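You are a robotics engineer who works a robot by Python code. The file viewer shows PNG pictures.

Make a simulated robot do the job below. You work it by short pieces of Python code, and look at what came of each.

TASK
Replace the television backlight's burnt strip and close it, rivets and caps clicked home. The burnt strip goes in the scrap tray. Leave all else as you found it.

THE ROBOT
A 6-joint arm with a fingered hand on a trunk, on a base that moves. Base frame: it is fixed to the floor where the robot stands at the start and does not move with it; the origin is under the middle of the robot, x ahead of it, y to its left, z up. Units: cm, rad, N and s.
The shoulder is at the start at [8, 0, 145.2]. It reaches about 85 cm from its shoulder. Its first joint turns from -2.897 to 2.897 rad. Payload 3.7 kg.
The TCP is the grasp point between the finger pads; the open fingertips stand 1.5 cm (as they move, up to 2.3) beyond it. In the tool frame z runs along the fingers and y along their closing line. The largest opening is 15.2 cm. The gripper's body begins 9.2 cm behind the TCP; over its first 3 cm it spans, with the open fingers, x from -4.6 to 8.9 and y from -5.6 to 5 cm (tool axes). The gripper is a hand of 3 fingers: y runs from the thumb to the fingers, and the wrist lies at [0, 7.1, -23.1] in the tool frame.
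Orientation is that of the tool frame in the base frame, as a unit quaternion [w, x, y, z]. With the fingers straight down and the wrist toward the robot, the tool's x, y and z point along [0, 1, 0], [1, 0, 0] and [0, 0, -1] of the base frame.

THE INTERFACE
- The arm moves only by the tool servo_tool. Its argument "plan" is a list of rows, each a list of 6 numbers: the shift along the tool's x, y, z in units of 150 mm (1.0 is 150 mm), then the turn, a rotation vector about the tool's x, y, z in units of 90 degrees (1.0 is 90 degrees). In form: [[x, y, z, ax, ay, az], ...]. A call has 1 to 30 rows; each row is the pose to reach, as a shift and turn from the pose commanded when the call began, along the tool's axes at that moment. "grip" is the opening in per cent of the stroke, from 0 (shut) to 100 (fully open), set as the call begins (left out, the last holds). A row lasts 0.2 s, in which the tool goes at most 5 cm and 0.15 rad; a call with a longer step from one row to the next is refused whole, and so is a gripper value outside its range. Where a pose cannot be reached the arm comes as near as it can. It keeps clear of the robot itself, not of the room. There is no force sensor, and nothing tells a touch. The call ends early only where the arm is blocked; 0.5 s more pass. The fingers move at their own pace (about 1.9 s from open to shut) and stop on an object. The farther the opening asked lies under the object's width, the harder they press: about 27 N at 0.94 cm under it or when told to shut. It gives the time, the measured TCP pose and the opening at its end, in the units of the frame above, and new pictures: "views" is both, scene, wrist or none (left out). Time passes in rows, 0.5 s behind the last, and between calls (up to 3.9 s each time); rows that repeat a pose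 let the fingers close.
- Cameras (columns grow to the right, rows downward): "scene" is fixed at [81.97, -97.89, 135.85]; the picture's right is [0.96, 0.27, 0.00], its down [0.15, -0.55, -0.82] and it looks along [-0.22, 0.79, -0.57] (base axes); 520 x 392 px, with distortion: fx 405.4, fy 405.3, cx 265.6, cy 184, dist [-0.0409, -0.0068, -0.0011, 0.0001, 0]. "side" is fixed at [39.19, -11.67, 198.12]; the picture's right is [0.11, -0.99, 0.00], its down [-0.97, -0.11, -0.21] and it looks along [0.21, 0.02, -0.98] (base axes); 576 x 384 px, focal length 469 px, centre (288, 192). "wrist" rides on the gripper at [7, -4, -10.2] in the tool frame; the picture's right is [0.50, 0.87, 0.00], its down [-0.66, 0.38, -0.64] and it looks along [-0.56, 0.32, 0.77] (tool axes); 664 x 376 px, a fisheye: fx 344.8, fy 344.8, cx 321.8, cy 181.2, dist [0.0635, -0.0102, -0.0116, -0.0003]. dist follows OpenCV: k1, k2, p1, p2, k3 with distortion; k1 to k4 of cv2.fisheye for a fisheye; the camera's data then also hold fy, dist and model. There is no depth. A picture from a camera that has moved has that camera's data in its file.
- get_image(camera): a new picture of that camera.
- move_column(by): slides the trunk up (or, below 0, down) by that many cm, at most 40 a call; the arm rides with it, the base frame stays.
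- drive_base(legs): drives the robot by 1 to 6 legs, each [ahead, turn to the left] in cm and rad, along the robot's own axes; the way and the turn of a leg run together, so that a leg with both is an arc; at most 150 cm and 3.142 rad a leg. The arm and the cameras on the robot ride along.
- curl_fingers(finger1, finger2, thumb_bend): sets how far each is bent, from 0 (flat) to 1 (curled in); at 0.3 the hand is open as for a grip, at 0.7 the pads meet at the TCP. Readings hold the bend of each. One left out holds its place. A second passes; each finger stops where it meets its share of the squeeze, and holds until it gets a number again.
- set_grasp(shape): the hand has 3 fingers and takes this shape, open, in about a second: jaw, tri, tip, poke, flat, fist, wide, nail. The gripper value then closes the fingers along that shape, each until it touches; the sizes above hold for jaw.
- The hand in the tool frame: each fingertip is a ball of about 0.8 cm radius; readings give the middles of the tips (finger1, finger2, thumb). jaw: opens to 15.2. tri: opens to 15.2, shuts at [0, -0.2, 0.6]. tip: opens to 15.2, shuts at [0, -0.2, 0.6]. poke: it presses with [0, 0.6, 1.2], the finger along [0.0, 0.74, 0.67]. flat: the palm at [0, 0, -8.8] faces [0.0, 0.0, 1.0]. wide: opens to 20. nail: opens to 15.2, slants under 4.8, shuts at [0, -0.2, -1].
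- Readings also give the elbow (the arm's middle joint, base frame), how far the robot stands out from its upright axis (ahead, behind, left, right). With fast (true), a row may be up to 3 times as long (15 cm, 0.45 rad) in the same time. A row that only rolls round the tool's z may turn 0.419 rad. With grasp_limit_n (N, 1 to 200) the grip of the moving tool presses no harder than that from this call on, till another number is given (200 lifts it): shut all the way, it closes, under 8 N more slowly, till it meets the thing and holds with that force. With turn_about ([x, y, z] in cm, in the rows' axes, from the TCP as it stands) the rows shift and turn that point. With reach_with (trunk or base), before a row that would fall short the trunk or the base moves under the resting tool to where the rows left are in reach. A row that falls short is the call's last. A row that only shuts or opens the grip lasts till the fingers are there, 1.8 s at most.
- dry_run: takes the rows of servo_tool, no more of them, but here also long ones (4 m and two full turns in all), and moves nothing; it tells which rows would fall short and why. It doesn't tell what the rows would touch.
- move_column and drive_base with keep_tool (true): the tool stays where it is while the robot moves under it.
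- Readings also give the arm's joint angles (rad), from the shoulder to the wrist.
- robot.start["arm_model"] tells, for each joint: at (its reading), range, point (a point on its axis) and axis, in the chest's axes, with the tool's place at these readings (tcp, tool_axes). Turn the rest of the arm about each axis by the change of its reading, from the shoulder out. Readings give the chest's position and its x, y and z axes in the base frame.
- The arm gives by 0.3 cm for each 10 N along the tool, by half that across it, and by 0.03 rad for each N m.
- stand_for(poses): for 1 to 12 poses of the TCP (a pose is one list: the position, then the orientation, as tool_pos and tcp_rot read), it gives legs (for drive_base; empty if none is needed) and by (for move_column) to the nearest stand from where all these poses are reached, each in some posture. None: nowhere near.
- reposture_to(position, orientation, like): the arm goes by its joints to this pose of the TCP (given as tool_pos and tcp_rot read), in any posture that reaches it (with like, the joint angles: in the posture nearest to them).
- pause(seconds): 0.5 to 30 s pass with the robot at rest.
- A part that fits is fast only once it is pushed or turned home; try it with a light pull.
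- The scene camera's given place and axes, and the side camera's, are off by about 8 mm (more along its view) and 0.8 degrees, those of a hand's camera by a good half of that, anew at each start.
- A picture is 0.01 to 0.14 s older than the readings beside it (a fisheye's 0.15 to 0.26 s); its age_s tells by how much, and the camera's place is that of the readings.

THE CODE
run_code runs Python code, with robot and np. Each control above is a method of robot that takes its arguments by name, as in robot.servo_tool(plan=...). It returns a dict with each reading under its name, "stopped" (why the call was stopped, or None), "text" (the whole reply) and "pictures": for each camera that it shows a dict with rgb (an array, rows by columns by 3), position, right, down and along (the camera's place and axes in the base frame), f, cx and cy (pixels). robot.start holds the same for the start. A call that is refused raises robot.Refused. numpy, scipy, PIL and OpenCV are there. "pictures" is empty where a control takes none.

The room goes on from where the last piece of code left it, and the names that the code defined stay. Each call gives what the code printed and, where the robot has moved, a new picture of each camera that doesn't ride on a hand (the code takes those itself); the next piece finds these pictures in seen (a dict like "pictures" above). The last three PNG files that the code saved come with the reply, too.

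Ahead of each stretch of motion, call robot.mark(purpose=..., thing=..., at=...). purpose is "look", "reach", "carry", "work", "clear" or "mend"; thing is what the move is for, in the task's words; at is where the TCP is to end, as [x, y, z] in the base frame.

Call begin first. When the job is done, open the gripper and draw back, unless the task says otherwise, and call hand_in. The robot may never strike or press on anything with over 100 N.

Request:
begin()

```text
The code runs in /workdir/runs/start0.
time_s: 0.0
tool_pos: [20.01, -38.31, 92.43]
tcp_rot: [0.0, 0.707, 0.707, 0.001]
finger_gap: 15.2
shape: jaw
bend: [0.3, 0.3, 0.3]
fingertips: [[7.29, 4.16, 0.6], [-7.32, 4.23, 0.61], [-0.01, -8.44, 0.63]]
joint angles: [1.108, 0.398, 0.0, 1.319, -0.677, -1.977, -1.302]
elbow: [15.14, -14.74, 115.17]
trunk travel left (down, up): [-81.2, 2.8]
robot x, y, heading: [0.41, -0.38, -0.003]
stands out: [32.8, 26.8, 30.4, 46.9]
chest position: [-0.0, 0.0, 145.12]
chest axes: [[1.0, 0.0, 0.0], [0.0, 1.0, 0.0001], [0.0, -0.0001, 1.0]]
at 0 s; pictures: scene, side
```

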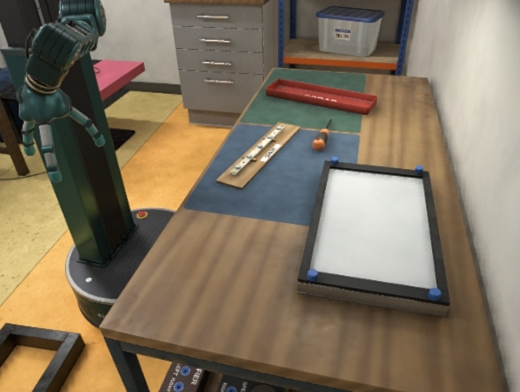

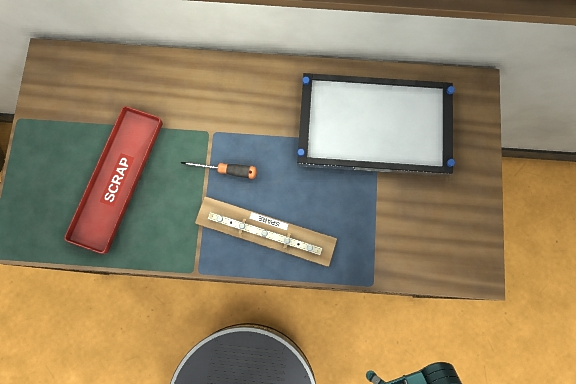

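```python
import numpy as np, cv2
from PIL import Image
print(robot.start.keys())
for k,v in robot.start.items():
    if k not in('pictures',): print(k, v)
for k,p in robot.start['pictures'].items():
    print(k,{a:b for a,b in p.items() if a!='rgb'})
def save(img,name,box=None,s=3):
    if box is not None:
        x0,y0,x1,y1=box; img=img[y0:y1,x0:x1]
    Image.fromarray(np.ascontiguousarray(img)).resize((int(img.shape[1]*s),int(img.shape[0]*s)),Image.BICUBIC).save(name)
P=robot.start['pictures']
save(P['side']['rgb'],'a.png',(280,55,475,190),6)
save(P['side']['rgb'],'b.png',(170,140,355,280),6)
save(P['scene']['rgb'],'c.png',(280,140,470,330),6)
```

```text
dict_keys(['stopped', 'text', 'time_s', 'tool_pos', 'tcp_rot', 'finger_gap', 'shape', 'bend', 'fingertips', 'joint angles', 'elbow', 'trunk travel left (down, up)', 'robot x, y, heading', 'stands out', 'chest position', 'chest axes', 'pictures', 'arm_model'])
stopped None
text time_s: 0.0
tool_pos: [20.01, -38.31, 92.43]
tcp_rot: [0.0, 0.707, 0.707, 0.001]
finger_gap: 15.2
shape: jaw
bend: [0.3, 0.3, 0.3]
fingertips: [[7.29, 4.16, 0.6], [-7.32, 4.23, 0.61], [-0.01, -8.44, 0.63]]
joint angles: [1.108, 0.398, 0.0, 1.319, -0.677, -1.977, -1.302]
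elbow: [15.14, -14.74, 115.17]
trunk travel left (down, up): [-81.2, 2.8]
robot x, y, heading: [0.41, -0.38, -0.003]
stands out: [32.8, 26.8, 30.4, 46.9]
chest position: [-0.0, 0.0, 145.12]
chest axes: [[1.0, 0.0, 0.0], [0.0, 1.0, 0.0001], [0.0, -0.0001, 1.0]]
time_s 0.0
tool_pos [20.01, -38.31, 92.43]
tcp_rot [0.0, 0.707, 0.707, 0.001]
finger_gap 15.2
shape jaw
bend [0.3, 0.3, 0.3]
fingertips [[7.29, 4.16, 0.6], [-7.32, 4.23, 0.61], [-0.01, -8.44, 0.63]]
joint angles [1.108, 0.398, 0.0, 1.319, -0.677, -1.977, -1.302]
elbow [15.14, -14.74, 115.17]
trunk travel left (down, up) [-81.2, 2.8]
robot x, y, heading [0.41, -0.38, -0.003]
stands out [32.8, 26.8, 30.4, 46.9]
chest position [-0.0, 0.0, 145.12]
chest axes [[1.0, 0.0, 0.0], [0.0, 1.0, 0.0001], [0.0, -0.0001, 1.0]]
arm_model {'at': [1.10881, 0.39828, 0.0, 1.31982, -0.67701, -1.97746, -1.30271], 'range': [[-2.86234, 2.86234], [-1.15192, 2.16421], [0.0, 0.0], [0.03491, 2.56563], [-2.86234, 2.86234], [-2.00713, 0.95993], [-3.00197, 3.00197]], 'point': [[8.0, 0.02, 9.83], [8.0, 0.02, 0.01], [9.77, -3.54, -9.43], [15.34, -14.73, -30.09], [19.26, -22.6, -32.33], [27.11, -38.36, -29.72], [22.61, -38.36, -35.08]], 'axis': [[0.0, -0.0001, -1.0], [-0.8951, -0.4458, 0.0001], [0.0, 0.0, 0.0], [-0.8951, -0.4458, 0.0001], [0.441, -0.8854, 0.1468], [-0.7387, -0.2651, 0.6197], [-0.6426, -0.0003, -0.7662]], 'slides': [False, False, False, False, False, False, False], 'tcp': [20.04, -38.36, -52.78], 'tool_axes': [[-0.0004, 1.0, -0.0001], [1.0, 0.0004, 0.0002], [0.0002, -0.0001, -1.0]]}
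scene {'position': array([ 81.97, -97.89, 135.85]), 'right': array([0.9638, 0.2666, 0.    ]), 'down': array([ 0.152 , -0.5494, -0.8216]), 'along': array([-0.219 ,  0.7919, -0.57  ]), 'f': 405.4, 'cx': 265.6, 'cy': 184.0, 'fy': 405.3, 'dist': array([-0.0409, -0.0068, -0.0011,  0.0001,  0.    ]), 'model': 'radial', 'age_s': 0.066}
wrist {'position': array([ 16.07, -31.45, 102.57]), 'right': array([0.8655, 0.501 , 0.0012]), 'down': array([ 0.3821, -0.6616,  0.6451]), 'along': array([ 0.3239, -0.558 , -0.764 ]), 'f': 344.8, 'cx': 321.8, 'cy': 181.2, 'fy': 344.8, 'dist': array([ 0.0635, -0.0102, -0.0116, -0.0003]), 'model': 'fisheye', 'age_s': 0.241}
side {'position': array([ 39.19, -11.67, 198.12]), 'right': array([ 0.1083, -0.9941,  0.    ]), 'down': array([-0.9724, -0.1059, -0.2078]), 'along': array([ 0.2066,  0.0225, -0.9782]), 'f': 468.9, 'cx': 288.0, 'cy': 192.0, 'age_s': 0.097}
at 0 s; pictures: a.png, b.png, c.png
```

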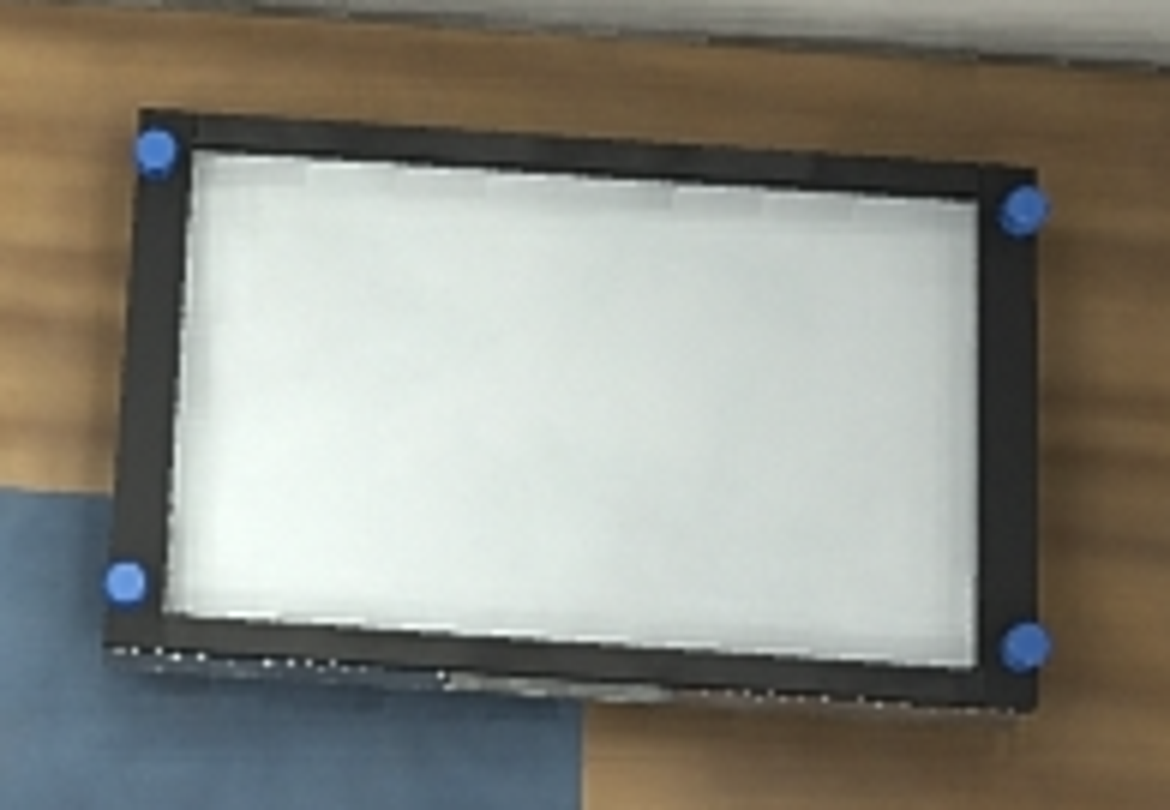

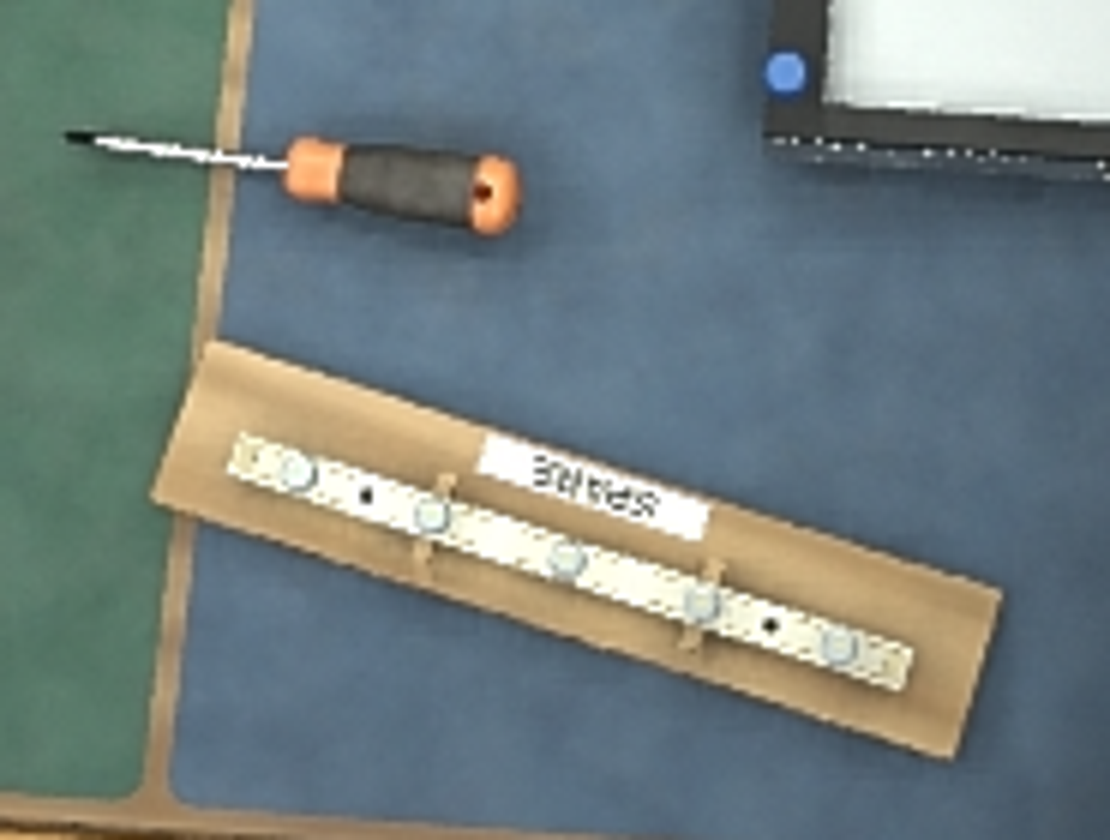

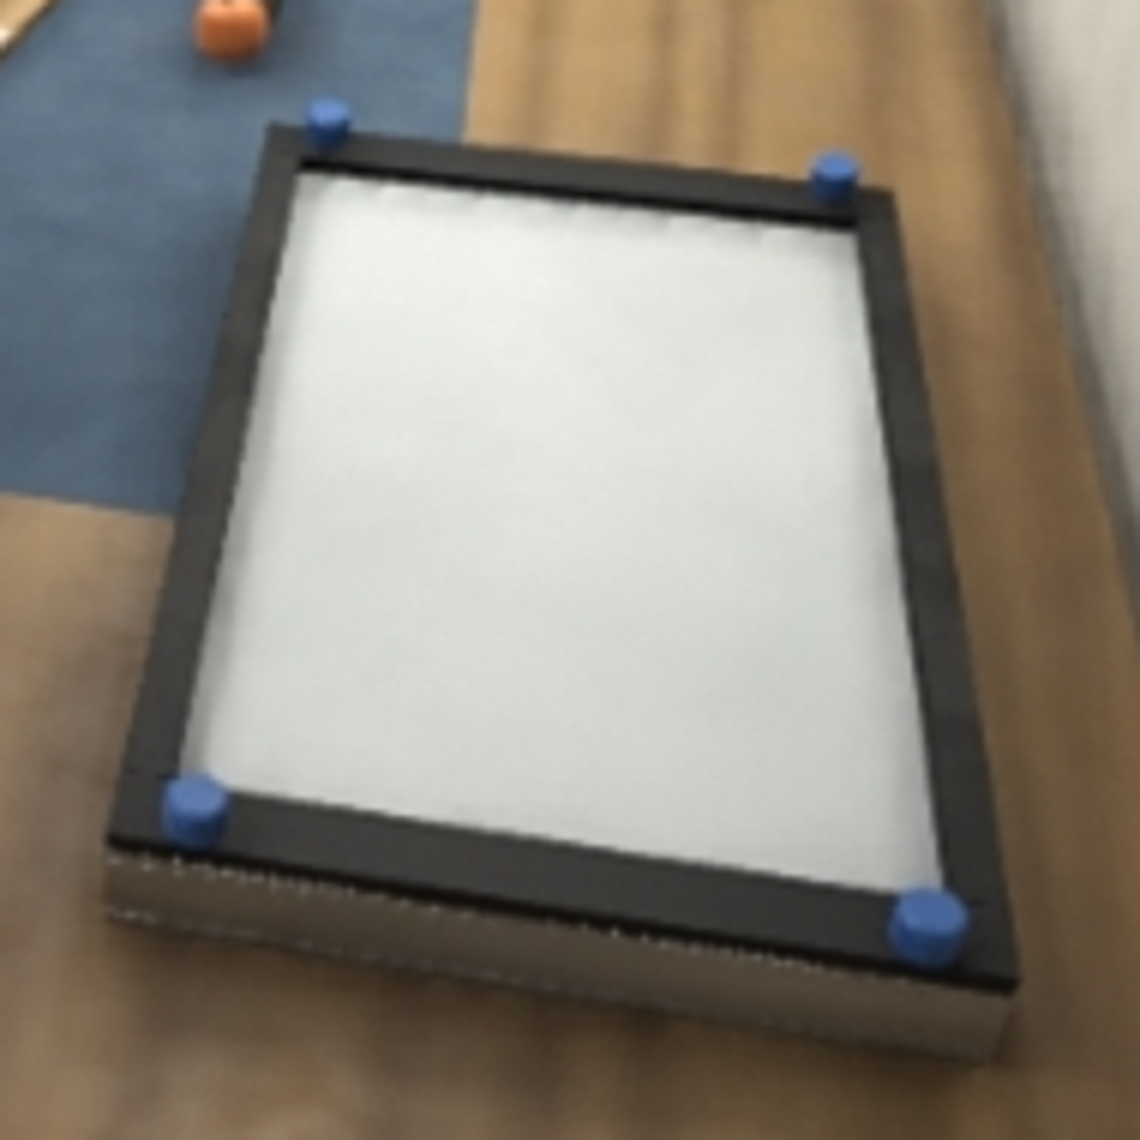

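```python
from scipy.spatial.transform import Rotation as Rot
from scipy.optimize import least_squares
def camR(c): return np.array([c['right'],c['down'],c['along']],float)
def ray(c,uv):
    uv=np.array(uv,float).reshape(-1,1,2)
    K=np.array([[c['f'],0,c['cx']],[0,c.get('fy',c['f']),c['cy']],[0,0,1.]])
    m=c.get('model')
    if m=='fisheye': n=cv2.fisheye.undistortPoints(uv,K,np.array(c['dist'],float))
    elif m=='radial': n=cv2.undistortPoints(uv,K,np.array(c['dist'],float))
    else: n=cv2.undistortPoints(uv,K,None)
    n=n.reshape(-1,2); d=np.c_[n,np.ones(len(n))]@camR(c)
    return d/np.linalg.norm(d,axis=1,keepdims=True)
def proj(c,X):
    X=np.array(X,float).reshape(-1,3); Y=(X-c['position'])@camR(c).T
    K=np.array([[c['f'],0,c['cx']],[0,c.get('fy',c['f']),c['cy']],[0,0,1.]])
    m=c.get('model')
    if m=='fisheye':
        r=np.hypot(Y[:,0],Y[:,1]); th=np.arctan2(r,Y[:,2]); k=c['dist']
        td=th*(1+k[0]*th**2+k[1]*th**4+k[2]*th**6+k[3]*th**8)
        s=td/np.maximum(r,1e-9)
        return np.c_[K[0,0]*Y[:,0]*s+K[0,2],K[1,1]*Y[:,1]*s+K[1,2]]
    d=np.array(c['dist'],float) if m=='radial' else None
    return cv2.projectPoints(Y.reshape(-1,1,3),np.zeros(3),np.zeros(3),K,d)[0].reshape(-1,2)
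def onz(c,uv,z):
    d=ray(c,uv); t=(z-c['position'][2])/d[:,2]; return c['position']+d*t[:,None]
def tri(obs):
    A=np.zeros((3,3));b=np.zeros(3)
    for c,uv in obs:
        d=ray(c,uv)[0];M=np.eye(3)-np.outer(d,d);A+=M;b+=M@c['position']
    X=np.linalg.solve(A,b)
    return X,[np.round(proj(c,X)[0]-np.array(uv),1) for c,uv in obs]
np.set_printoptions(precision=2,suppress=True,linewidth=150)
S0=P['side'];C0=P['scene']
def sa(x,y): return ((x+.5)/6-.5+280,(y+.5)/6-.5+55)
def sc(x,y): return ((x+.5)/6-.5+280,(y+.5)/6-.5+140)
pts={'capNL':(sa(125,581),sc(328,112)),'capFL':(sa(156,149),sc(835,167)),'capFR':(sa(1026,207),sc(929,908)),'capNR':(sa(1026,643),sc(196,795)),
'frNL':(sa(103,645),sc(270,124)),'frFL':(sa(141,108),sc(893,190)),'frFR':(sa(1036,168),sc(1018,978)),'frNR':(sa(1036,708),sc(108,832)),
'tabNR':((505,299),(101,328)),'tabFL':((31,38),(428,77))}
for k,(a,b) in pts.items(): print(k,*tri([(S0,a),(C0,b)]))
save(P['wrist']['rgb'],'a.png',None,1.5)
save(C0['rgb'],'b.png',(200,60,390,200),6)
save(S0['rgb'],'c.png',(330,150,420,185),12)
```

```text
capNL [ 74.81 -10.87  83.89] [array([-0.4, -2.7]), array([-2.7,  0.6])]
capFL [ 94.7  -10.26  84.1 ] [array([-0. , -3.4]), array([-3.7,  1.1])]
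capFR [ 96.17 -48.32  83.75] [array([ 0.1, -3.1]), array([-4.9,  0.9])]
capNR [ 76.23 -49.01  83.45] [array([-0.5, -2.2]), array([-3.2,  0.6])]
frNL [ 72.36 -10.2   82.51] [array([-0.4, -2.9]), array([-2.9,  0.6])]
frFL [97.2  -9.39 82.88] [array([ 0. , -3.5]), array([-3.8,  1.1])]
frFR [ 98.72 -49.1   82.53] [array([ 0.1, -3.2]), array([-5.2,  0.9])]
frNR [ 73.85 -49.93  82.18] [array([-0.6, -2.4]), array([-3.5,  0.6])]
tabNR [ 43.72 -65.57  77.6 ] [array([-1.4, -2. ]), array([-3.5,  0.4])]
tabFL [101.37  67.15  79.76] [array([-0.5, -5. ]), array([-3.4,  1.3])]
at 0 s; pictures: a.png, b.png, c.png
```

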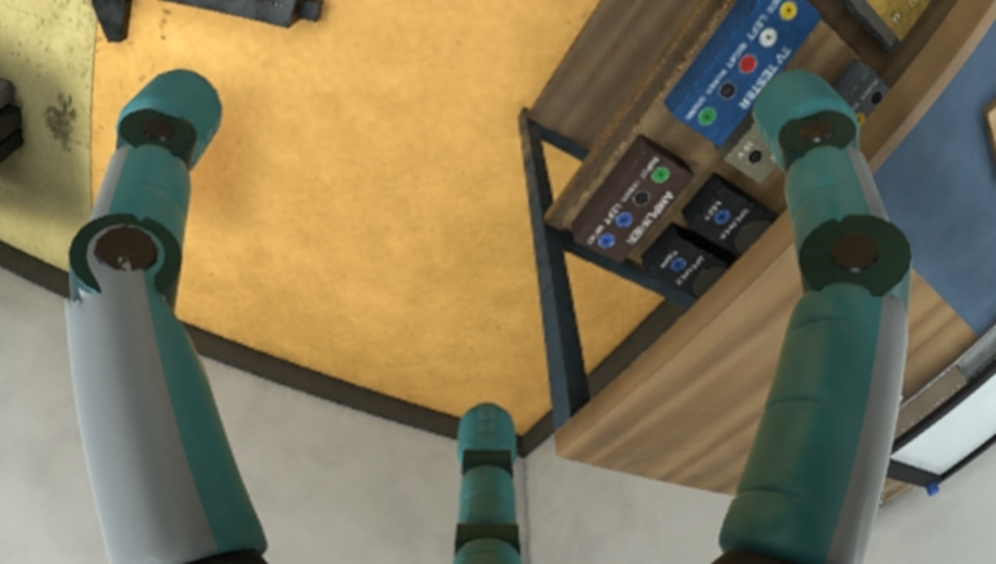

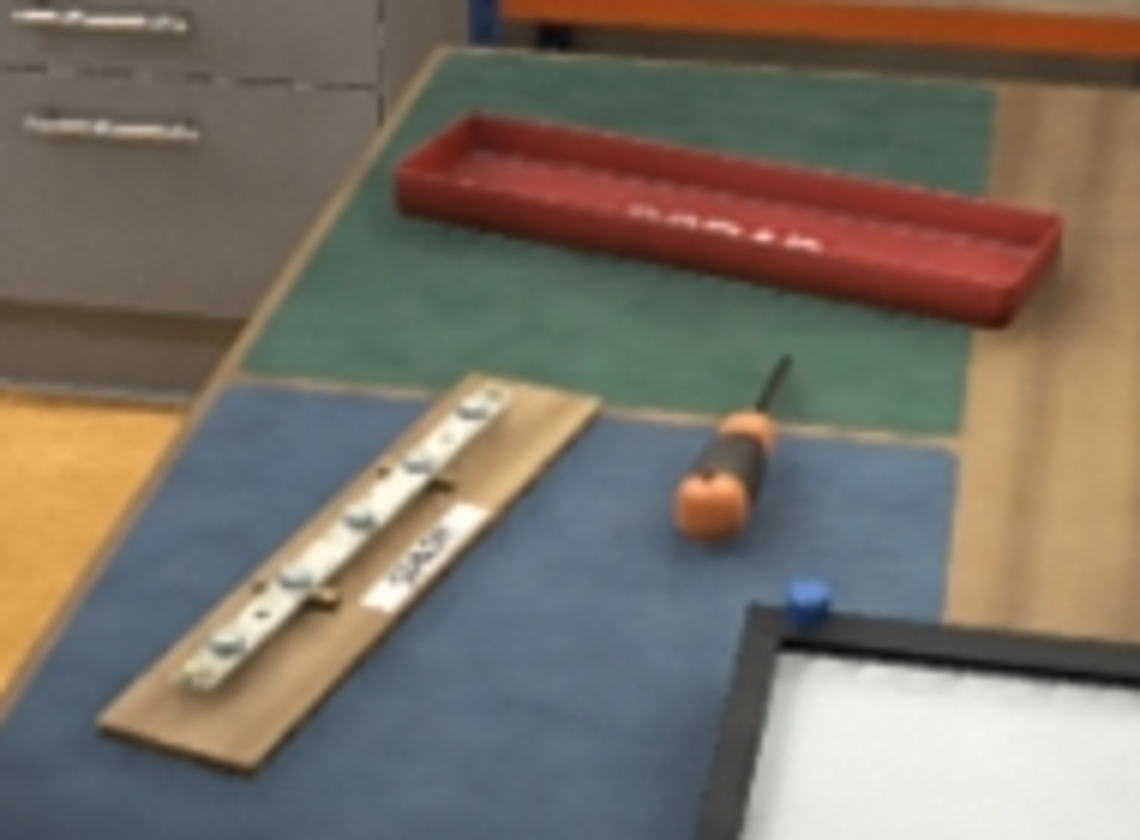

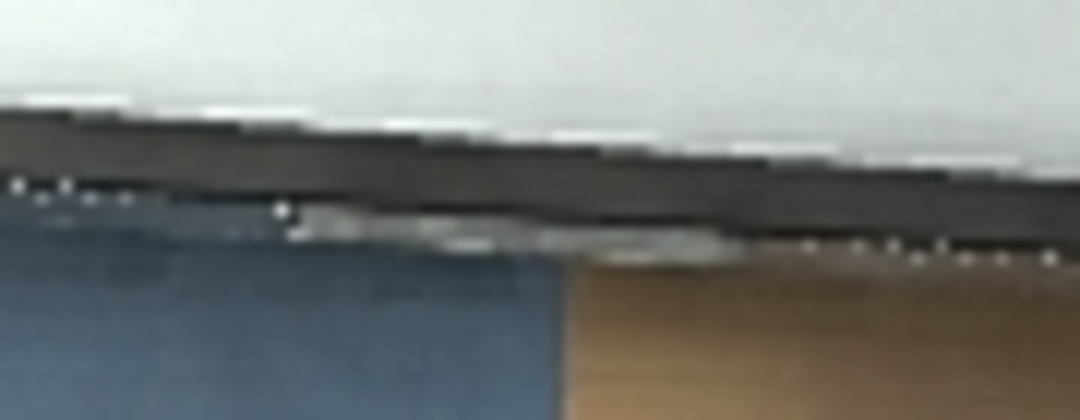

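```python
W0=P['wrist']
save(W0['rgb'],'a.png',(570,190,664,350),7)
save(C0['rgb'],'b.png',(0,0,160,200),5)
save(S0['rgb'],'c.png',None,2)
```

```text
at 0 s; pictures: a.png, b.png, c.png
```

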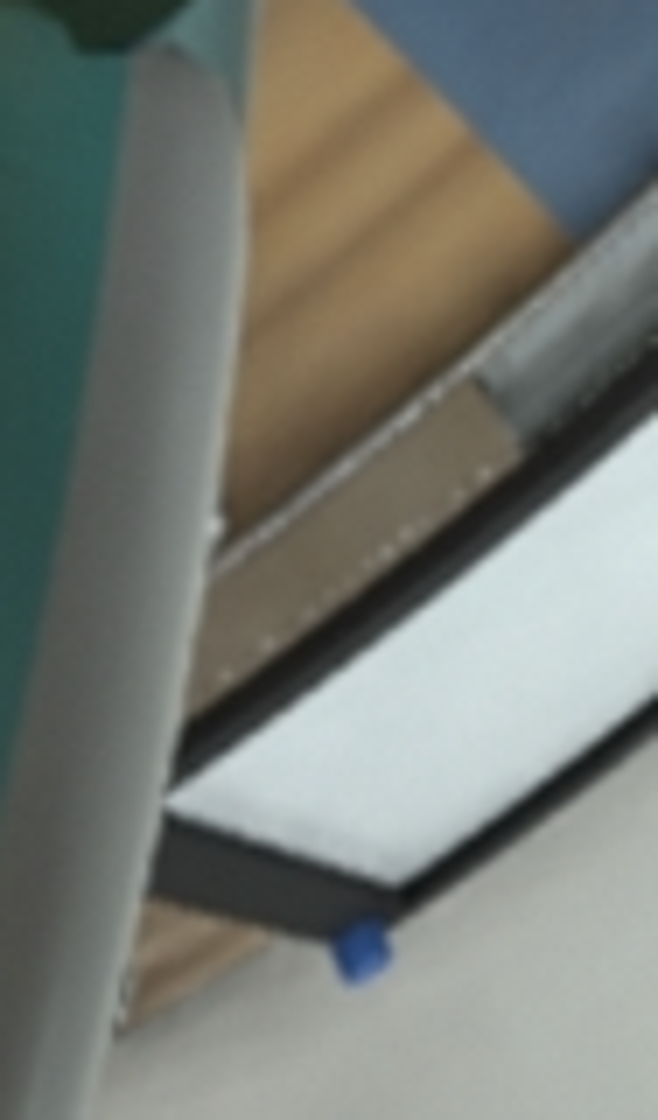

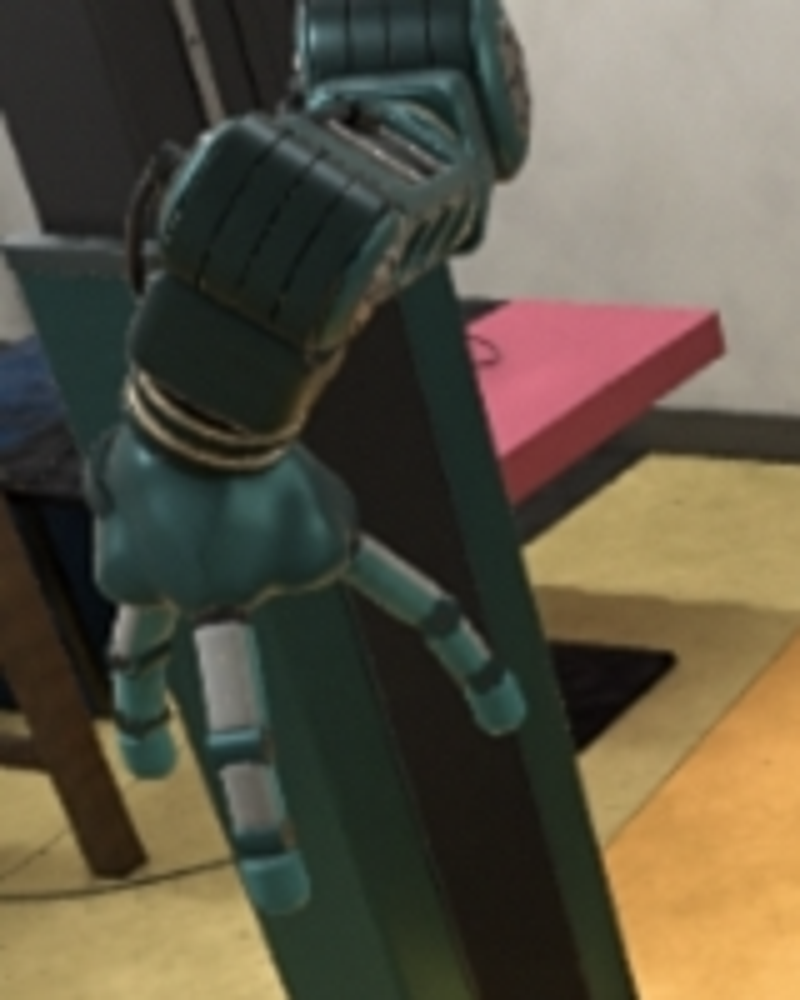

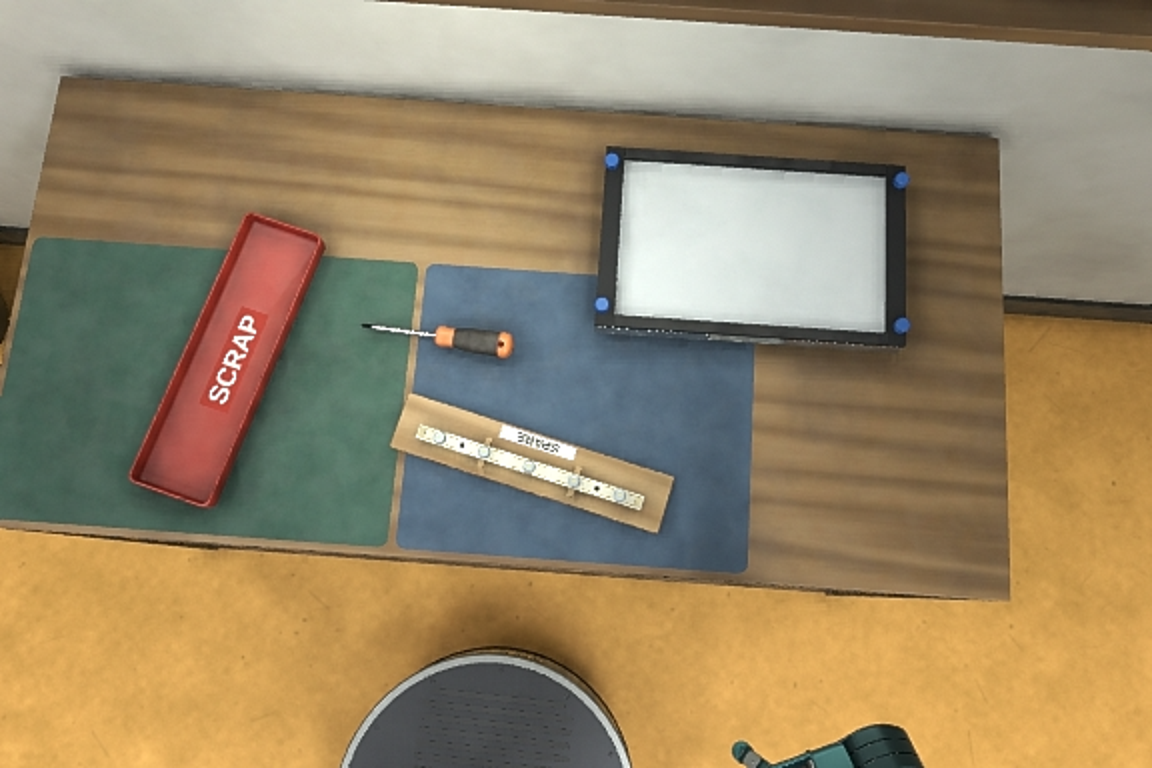

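```python
AM=robot.start['arm_model']
Q0=np.array(AM['at']);RNG=np.array(AM['range']);PT=np.array(AM['point']);AX=np.array(AM['axis'])
TCP0=np.array(AM['tcp']);R0=np.array(AM['tool_axes']).T
JI=[0,1,3,4,5,6]
def fk(q,full=False):
    R=np.eye(3);t=np.zeros(3);pts=[]
    for i in range(7):
        pts.append(R@PT[i]+t)
        if i==2: continue
        Ri=Rot.from_rotvec(AX[i]/np.linalg.norm(AX[i])*(q[i]-Q0[i])).as_matrix()
        t=R@(PT[i]-Ri@PT[i])+t;R=R@Ri
    return (R@TCP0+t,R@R0,pts) if full else (R@TCP0+t,R@R0)
def q2R(q): return Rot.from_quat([q[1],q[2],q[3],q[0]]).as_matrix()
def R2q(R):
    x,y,z,w=Rot.from_matrix(R).as_quat();return [w,x,y,z]
def Rz(a): return Rot.from_rotvec([0,0,a]).as_matrix()
RD=np.array([[0,1,0],[1,0,0],[0,0,-1.]]).T
def down(yawdeg): # tool y points along base angle yaw
    return Rz(np.radians(yawdeg))@RD
def ik(p,R,chest,head,q0):
    Rc=Rz(head);pl=Rc.T@(np.array(p)-chest);Rl=Rc.T@R
    def f(x):
        q=np.zeros(7);q[JI]=x;a,b=fk(q)
        return np.r_[a-pl,30*Rot.from_matrix(b@Rl.T).as_rotvec()]
    x0=np.clip(np.array(q0)[JI],RNG[JI,0]+1e-3,RNG[JI,1]-1e-3)
    r=least_squares(f,x0,bounds=(RNG[JI,0],RNG[JI,1]),max_nfev=60)
    q=np.zeros(7);q[JI]=r.x
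    return q,np.linalg.norm(r.fun)
z=np.zeros(7);print(fk(z,True))
caps=[[74.8,-10.9,84],[94.7,-10.3,84],[96.2,-48.3,84],[76.2,-49,84]]
for yaw in (180,0,90,-90):
    try:
        r=robot.stand_for(poses=[list(c)+R2q(down(yaw)) for c in caps]);print(yaw,r['text'])
    except Exception as e: print(yaw,e)
for c in caps:
    r=robot.stand_for(poses=[list(c)+R2q(down(180))]);print(c,r['text'])
```

```text
(array([ 17.4 ,   0.01, -82.5 ]), array([[-0.  ,  0.77,  0.64],
       [ 1.  ,  0.  , -0.  ],
       [-0.  ,  0.64, -0.77]]), [array([8.  , 0.02, 9.83]), array([8.  , 0.02, 0.01]), array([  8.  ,   0.02, -10.23]), array([ 11.51,   0.01, -34.12]), array([  8.  ,   0.01, -42.49]), array([  8.  ,   0.01, -60.29]), array([  7.99,   0.01, -67.29])])
180 legs: None
by: None
0 legs: None
by: None
90 legs: None
by: None
-90 legs: None
by: None
[74.8, -10.9, 84] legs: [[7.5, 0.0]]
by: -40.0
[94.7, -10.3, 84] legs: None
by: None
[96.2, -48.3, 84] legs: [[0.0, -0.915], [123.01, 0.0], [0.0, 0.915]]
by: -30.0
[76.2, -49, 84] legs: [[0.0, -1.077], [110.74, 0.0], [0.0, 1.339]]
by: -30.0
at 0 s; pictures: scene, side
```

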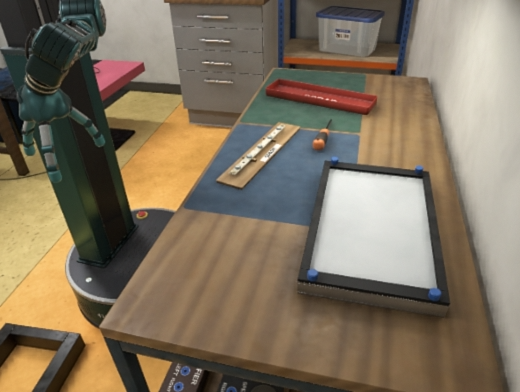

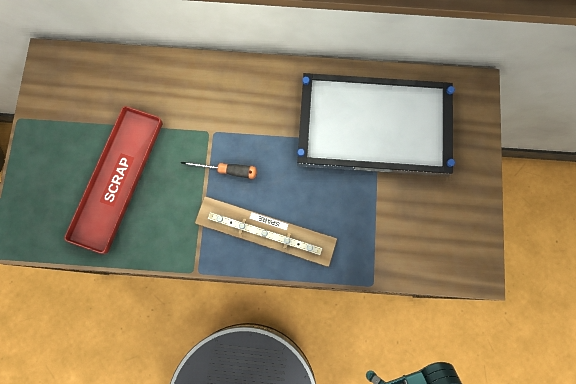

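```python
def virt(c,along,up=(0,0,1),f=700,w=1100,h=800):
    a=np.array(along,float);a/=np.linalg.norm(a);r=np.cross(a,up);r/=np.linalg.norm(r);d=np.cross(a,r)
    v=dict(position=c['position'],right=r,down=d,along=a,f=f,cx=w/2,cy=h/2)
    U,V=np.meshgrid(np.arange(w),np.arange(h))
    D=((U.ravel()-w/2)/f)[:,None]*r+((V.ravel()-h/2)/f)[:,None]*d+a
    uv=proj(c,c['position']+D*50).astype(np.float32).reshape(h,w,2)
    v['rgb']=cv2.remap(c['rgb'],uv[...,0],uv[...,1],cv2.INTER_CUBIC)
    return v
V=virt(W0,(0.75,-0.2,-0.65),f=650,w=1200,h=1000)
save(V['rgb'],'a.png',None,1)
save(C0['rgb'],'b.png',(0,180,300,392),4)
save(W0['rgb'],'c.png',(330,0,664,376),3)
```

```text
at 0 s; pictures: a.png, b.png, c.png
```

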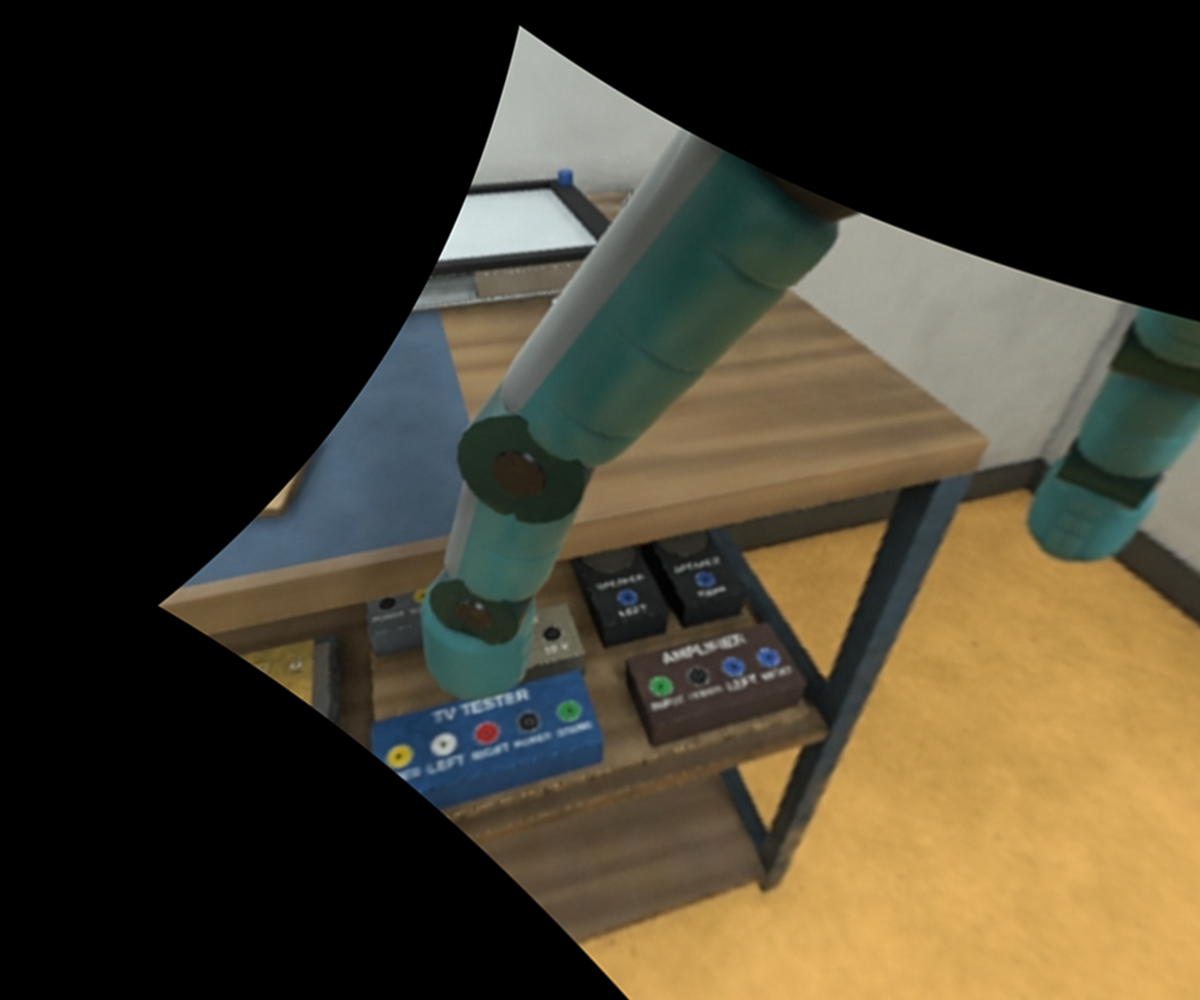

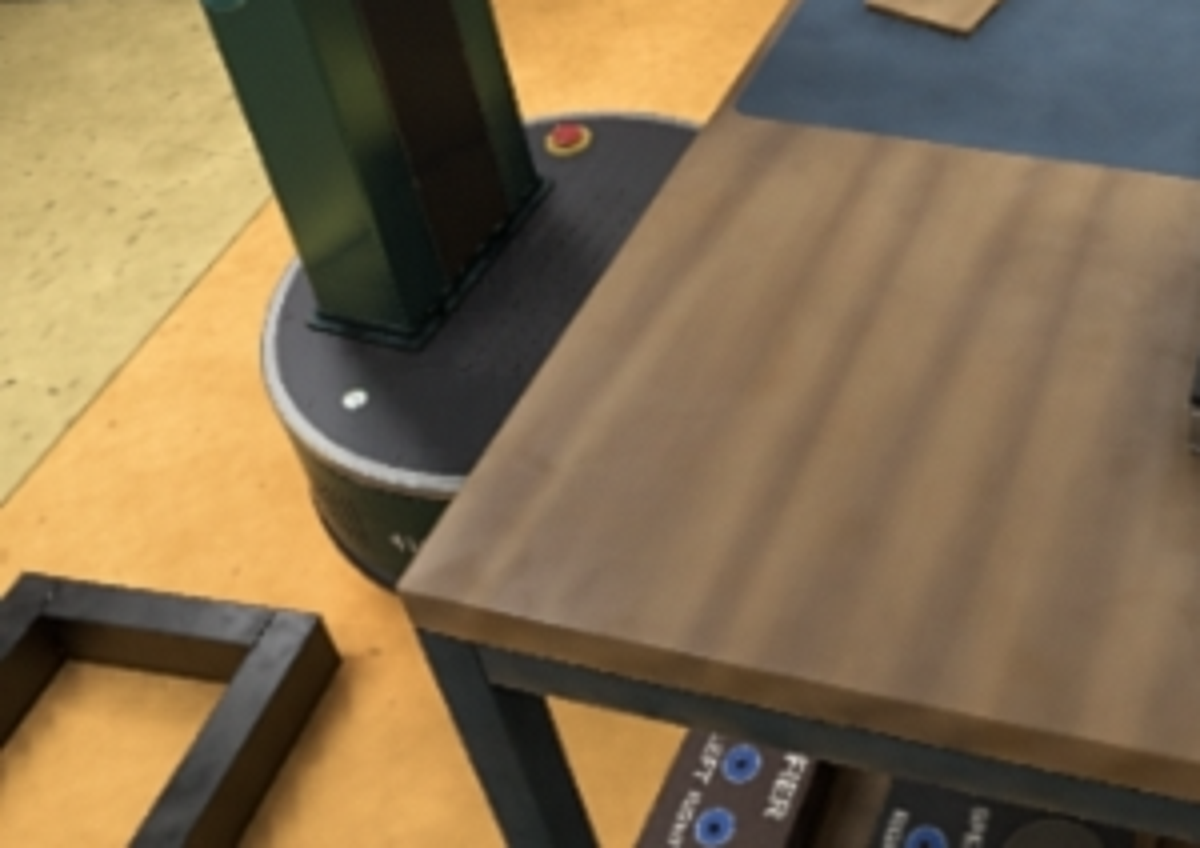

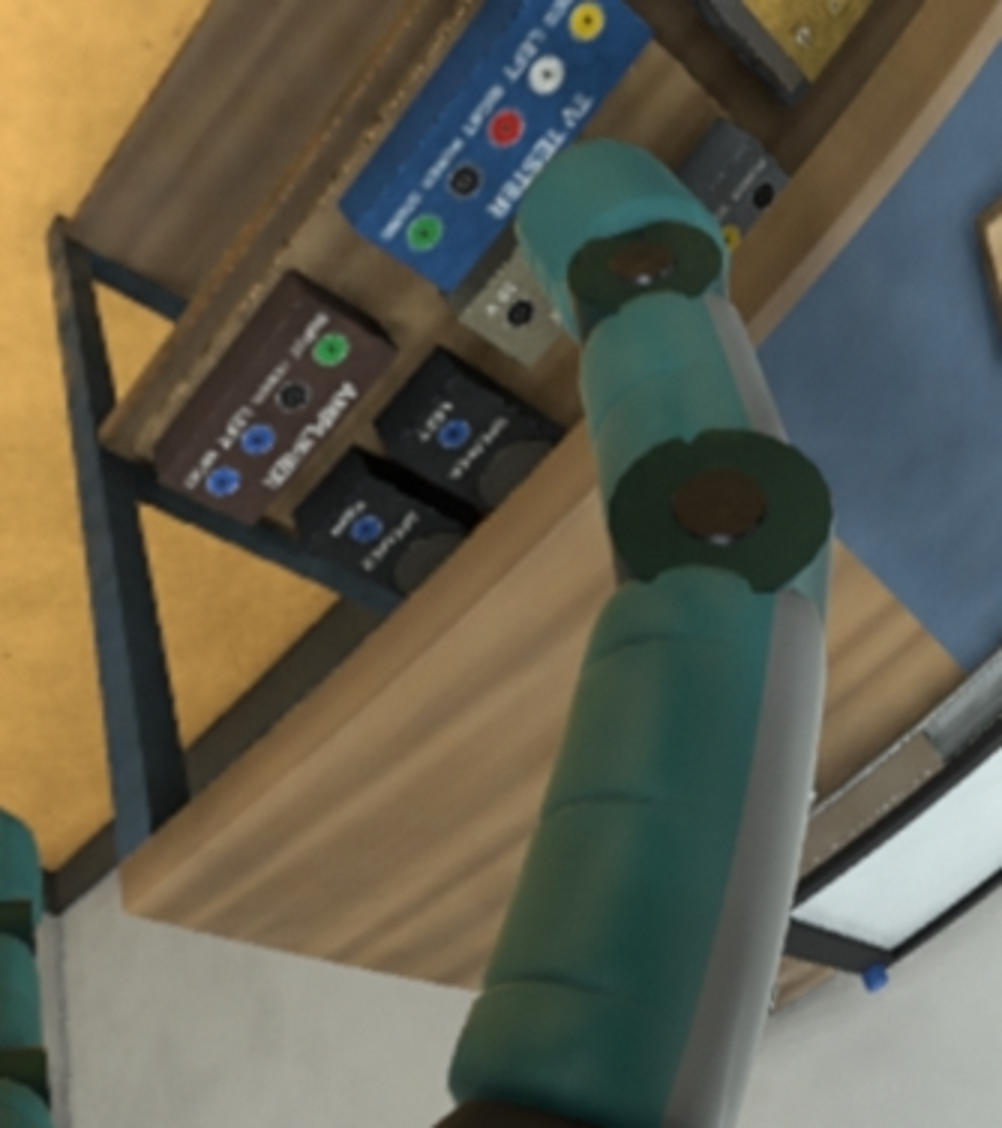

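```python
def Z(x,y,box,s): return ((x+.5)/s-.5+box[0],(y+.5)/s-.5+box[1])
sb=lambda x,y:Z(x,y,(170,140),6)
s2=lambda x,y:Z(x,y,(0,0),2)
cb=lambda x,y:Z(x,y,(200,60),6)
cl=lambda x,y:Z(x,y,(0,180),4)
ch=lambda x,y:Z(x,y,(0,0),5)
wc=lambda x,y:Z(x,y,(330,0),3)
wa=lambda x,y:Z(x,y,(570,190),7)
OBS={
'capNL':dict(S=sa(125,581),C=sc(328,112)),'capFL':dict(S=sa(156,149),C=sc(835,167)),'capFR':dict(S=sa(1026,207),C=sc(929,908),W=wa(367,968)),'capNR':dict(S=sa(1026,643),C=sc(196,795)),
'frNL':dict(S=sa(103,645),C=sc(270,124)),'frFL':dict(S=sa(141,108),C=sc(893,190)),'frFR':dict(S=sa(1036,168),C=sc(1018,978)),'frNR':dict(S=sa(1036,708),C=sc(108,832)),
'tabNR':dict(S=s2(1010,600),C=cl(398,590),W=wc(127,912)),'tabFL':dict(S=s2(62,76),C=(428,77)),
'cardA':dict(S=sb(210,340),C=cb(603,400)),'cardB':dict(S=sb(152,497),C=cb(474,372)),'cardC':dict(S=sb(953,757),C=cb(98,720),W=wc(979,222)),'cardD':dict(S=sb(1002,594),C=cb(252,766)),
'hole1':dict(S=sb(366,495),C=cb(447,439)),'hole2':dict(S=sb(770,625),C=cb(262,614)),
'tip':dict(S=sb(64,135),C=cb(789,355)),
'ampL':dict(C=cl(741,763),W=wc(258,439)),'ampR':dict(C=cl(713,826),W=wc(222,482)),'spk':dict(C=cl(926,843),W=wc(366,527)),
'trayA':dict(S=s2(130,481),C=cb(474,115)),'trayB':dict(S=s2(213,506),C=cb(398,172)),'trayC':dict(S=s2(326,238),C=cb(1005,290)),'trayD':dict(S=s2(248,212),C=cb(1060,215)),
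}
tp=np.array(robot.start['tool_pos']);Rt=q2R(robot.start['tcp_rot']);ft=np.array(robot.start['fingertips'])@Rt.T+tp
print(ft,proj(C0,ft),proj(S0,ft),proj(W0,ft))
print(ch(498,712),ch(275,885),ch(148,755),s2(741,750))
def adj(c,x):
    d=dict(c);Rr=Rot.from_rotvec(x[3:6]).as_matrix();d['position']=c['position']+x[:3]
    for k in('right','down','along'): d[k]=Rr@c[k]
    return d
names=list(OBS);cams={'S':S0,'C':C0,'W':W0}
X0=np.array([tri([(cams[k],v) for k,v in OBS[n].items()])[0] for n in names])
def res(x):
    cs={k:adj(cams[k],x[6*i:6*i+6]) for i,k in enumerate('SCW')}
    X=x[18:].reshape(-1,3);r=[]
    for n,p in zip(names,X):
        for k,v in OBS[n].items(): r+=list((proj(cs[k],p)[0]-v)/0.6)
    r+=list((proj(cs['C'],ft[0])[0]-ch(498,712))/1)+list((proj(cs['C'],ft[1])[0]-ch(275,885))/1)+list((proj(cs['C'],ft[2])[0]-ch(148,755))/1)+list((proj(cs['S'],ft[0])[0]-s2(741,750))/1)
    for i,s in enumerate((1,1,.5)): r+=list(x[6*i:6*i+3]/(0.6*s))+list(x[6*i+3:6*i+6]/(0.01*s))
    ix=lambda l:[names.index(n) for n in l]
    for g in (['capNL','capFL','capFR','capNR'],['frNL','frFL','frFR','frNR'],['tabNR','tabFL'],['cardA','cardB','cardC','cardD'],['trayA','trayB','trayC','trayD']):
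        zz=X[ix(g),2];r+=list((zz-zz.mean())/0.05)
    return np.array(r)
sol=least_squares(res,np.r_[np.zeros(18),X0.ravel()],loss='soft_l1')
print(sol.cost,sol.x[:18].reshape(3,6)*[1,1,1,57.3,57.3,57.3])
for n,p in zip(names,sol.x[18:].reshape(-1,3)):print(n,p)
S1=adj(S0,sol.x[:6]);C1=adj(C0,sol.x[6:12]);W1=adj(W0,sol.x[12:18])
print(res(sol.x))
print('floor frame',onz(C1,[cl(340,660)],0),onz(C1,[cl(320,615),cl(25,573)],8))
```

```text
[[ 24.17 -31.02  91.85]
 [ 24.24 -45.63  91.82]
 [ 11.57 -38.32  91.79]] [[ 97.59 142.36]
 [ 54.49 177.25]
 [ 29.11 150.96]] [[370.22 372.88]
 [438.5  380.35]
 [400.78 440.47]] [[526.21  64.82]
 [321.   281.08]
 [114.91  64.92]]
(99.2, 142.0) (54.6, 176.6) (29.2, 150.6) (370.25, 374.75)
11.761873516166855 [[ 0.25 -0.07 -0.07  0.07 -0.19 -0.11]
 [ 0.16  0.45 -0.84 -0.34  0.8   0.02]
 [-0.26  0.05  0.34  0.16  0.27 -0.02]]
capNL [ 74.93 -11.07  83.2 ]
capFL [ 94.84 -10.41  83.2 ]
capFR [ 96.16 -48.59  83.22]
capNR [ 76.26 -49.29  83.2 ]
frNL [ 72.47 -10.41  81.9 ]
frFL [97.35 -9.51 81.91]
frFR [ 98.71 -49.28  81.92]
frNR [ 73.91 -50.18  81.91]
tabNR [ 43.73 -65.61  77.94]
tabFL [101.87  68.09  77.94]
cardA [61.67 12.58 78.61]
cardB [54.58 14.07 78.61]
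cardC [ 47.21 -21.    78.6 ]
cardD [ 54.39 -22.46  78.61]
hole1 [55.52  4.8  79.62]
hole2 [ 51.83 -12.83  79.65]
tip [70.12 20.3  78.53]
ampL [ 49.76 -54.05  48.5 ]
ampR [ 49.83 -57.96  48.57]
spk [ 61.42 -55.71  48.47]
trayA [46.49 45.32 80.81]
trayB [44.53 34.43 80.82]
trayC [80.74 26.13 80.82]
trayD [83.2  37.07 80.83]
[ 0.23  0.32  0.33 -0.43  0.12  0.13  0.13 -0.25  0.14  0.02 -0.1   0.49  0.33 -0.61  0.36  0.26  0.22 -0.3   0.29 -0.17 -0.12 -0.62 -0.02  0.19
  0.15 -0.01 -0.48 -0.04 -0.08  0.37 -0.   -0.17 -0.11 -0.01  0.13 -0.82  0.24 -0.36 -0.71 -0.05 -0.05 -0.29 -0.37  0.39 -0.1  -0.11 -0.14  0.23
 -0.12  0.06  0.05  0.38 -0.32  0.27 -0.53  0.63  0.46  0.23 -0.24 -0.57 -0.57  0.21 -0.   -0.01 -0.01  0.    0.03  0.1   0.11 -0.02  0.01  0.05
  0.06 -0.02  0.27 -0.13 -0.26  0.04  0.08 -0.03 -0.08  0.01 -0.12  0.07  0.14 -0.02  0.09 -0.64 -1.31 -0.96 -0.14 -0.72 -1.56  0.14 -0.04  0.5
  0.58  0.05 -0.14  0.85  1.15  0.35 -0.71 -0.68  0.75  0.03  0.79  0.19  0.34  1.08  0.41 -0.11 -0.12  0.12 -0.33 -0.2   0.27  0.75 -1.39 -0.59
  1.4   0.03 -0.86  0.15  1.12  0.56  0.94 -0.08 -0.1  -0.07  0.29 -0.12 -0.17  0.01  0.17 -0.02 -0.04  0.04  0.04  0.08 -0.16  0.04 -0.16 -0.01
  0.04  0.12]
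floor frame [[ -9.52 -30.59   0.  ]] [[ -8.72 -31.04   8.  ]
 [-39.01 -35.09   8.  ]]
at 0 s; pictures: none, as the robot has not moved
```

```python
def ortho(c,z,x0,x1,y0,y1,s=10,grid=10):
    # picture: up = +x, left = +y
    w=int((y1-y0)*s);h=int((x1-x0)*s)
    U,V=np.meshgrid(np.arange(w),np.arange(h))
    X=np.c_[x1-V.ravel()/s,y1-U.ravel()/s,np.full(w*h,z)]
    uv=proj(c,X).astype(np.float32).reshape(h,w,2)
    im=cv2.remap(c['rgb'],uv[...,0],uv[...,1],cv2.INTER_CUBIC).copy()
    if grid:
        for x in np.arange(np.ceil(x0/grid)*grid,x1,grid):
            v=int(round((x1-x)*s));im[v:v+1,::4]=(255,0,0);cv2.putText(im,'%g'%x,(2,v-2),0,.45,(255,0,255),1)
        for y in np.arange(np.ceil(y0/grid)*grid,y1,grid):
            u=int(round((y1-y)*s));im[::4,u:u+1]=(255,0,0);cv2.putText(im,'%g'%y,(u+2,12),0,.45,(255,0,255),1)
    return im
save(ortho(W1,0,-60,80,-150,20,7),'a.png',None,1)
save(ortho(C1,0,-70,60,-100,60,7),'b.png',None,1)
save(ortho(S1,78,30,115,-75,75,8),'c.png',None,1)
print(onz(S1,[s2(488,652),s2(630,760),s2(343,760)],25))
```

```text
[[ 26.54   2.86  25.  ]
 [ 11.22 -23.95  25.  ]
 [  5.91  25.64  25.  ]]
at 0 s; pictures: a.png, b.png, c.png
```

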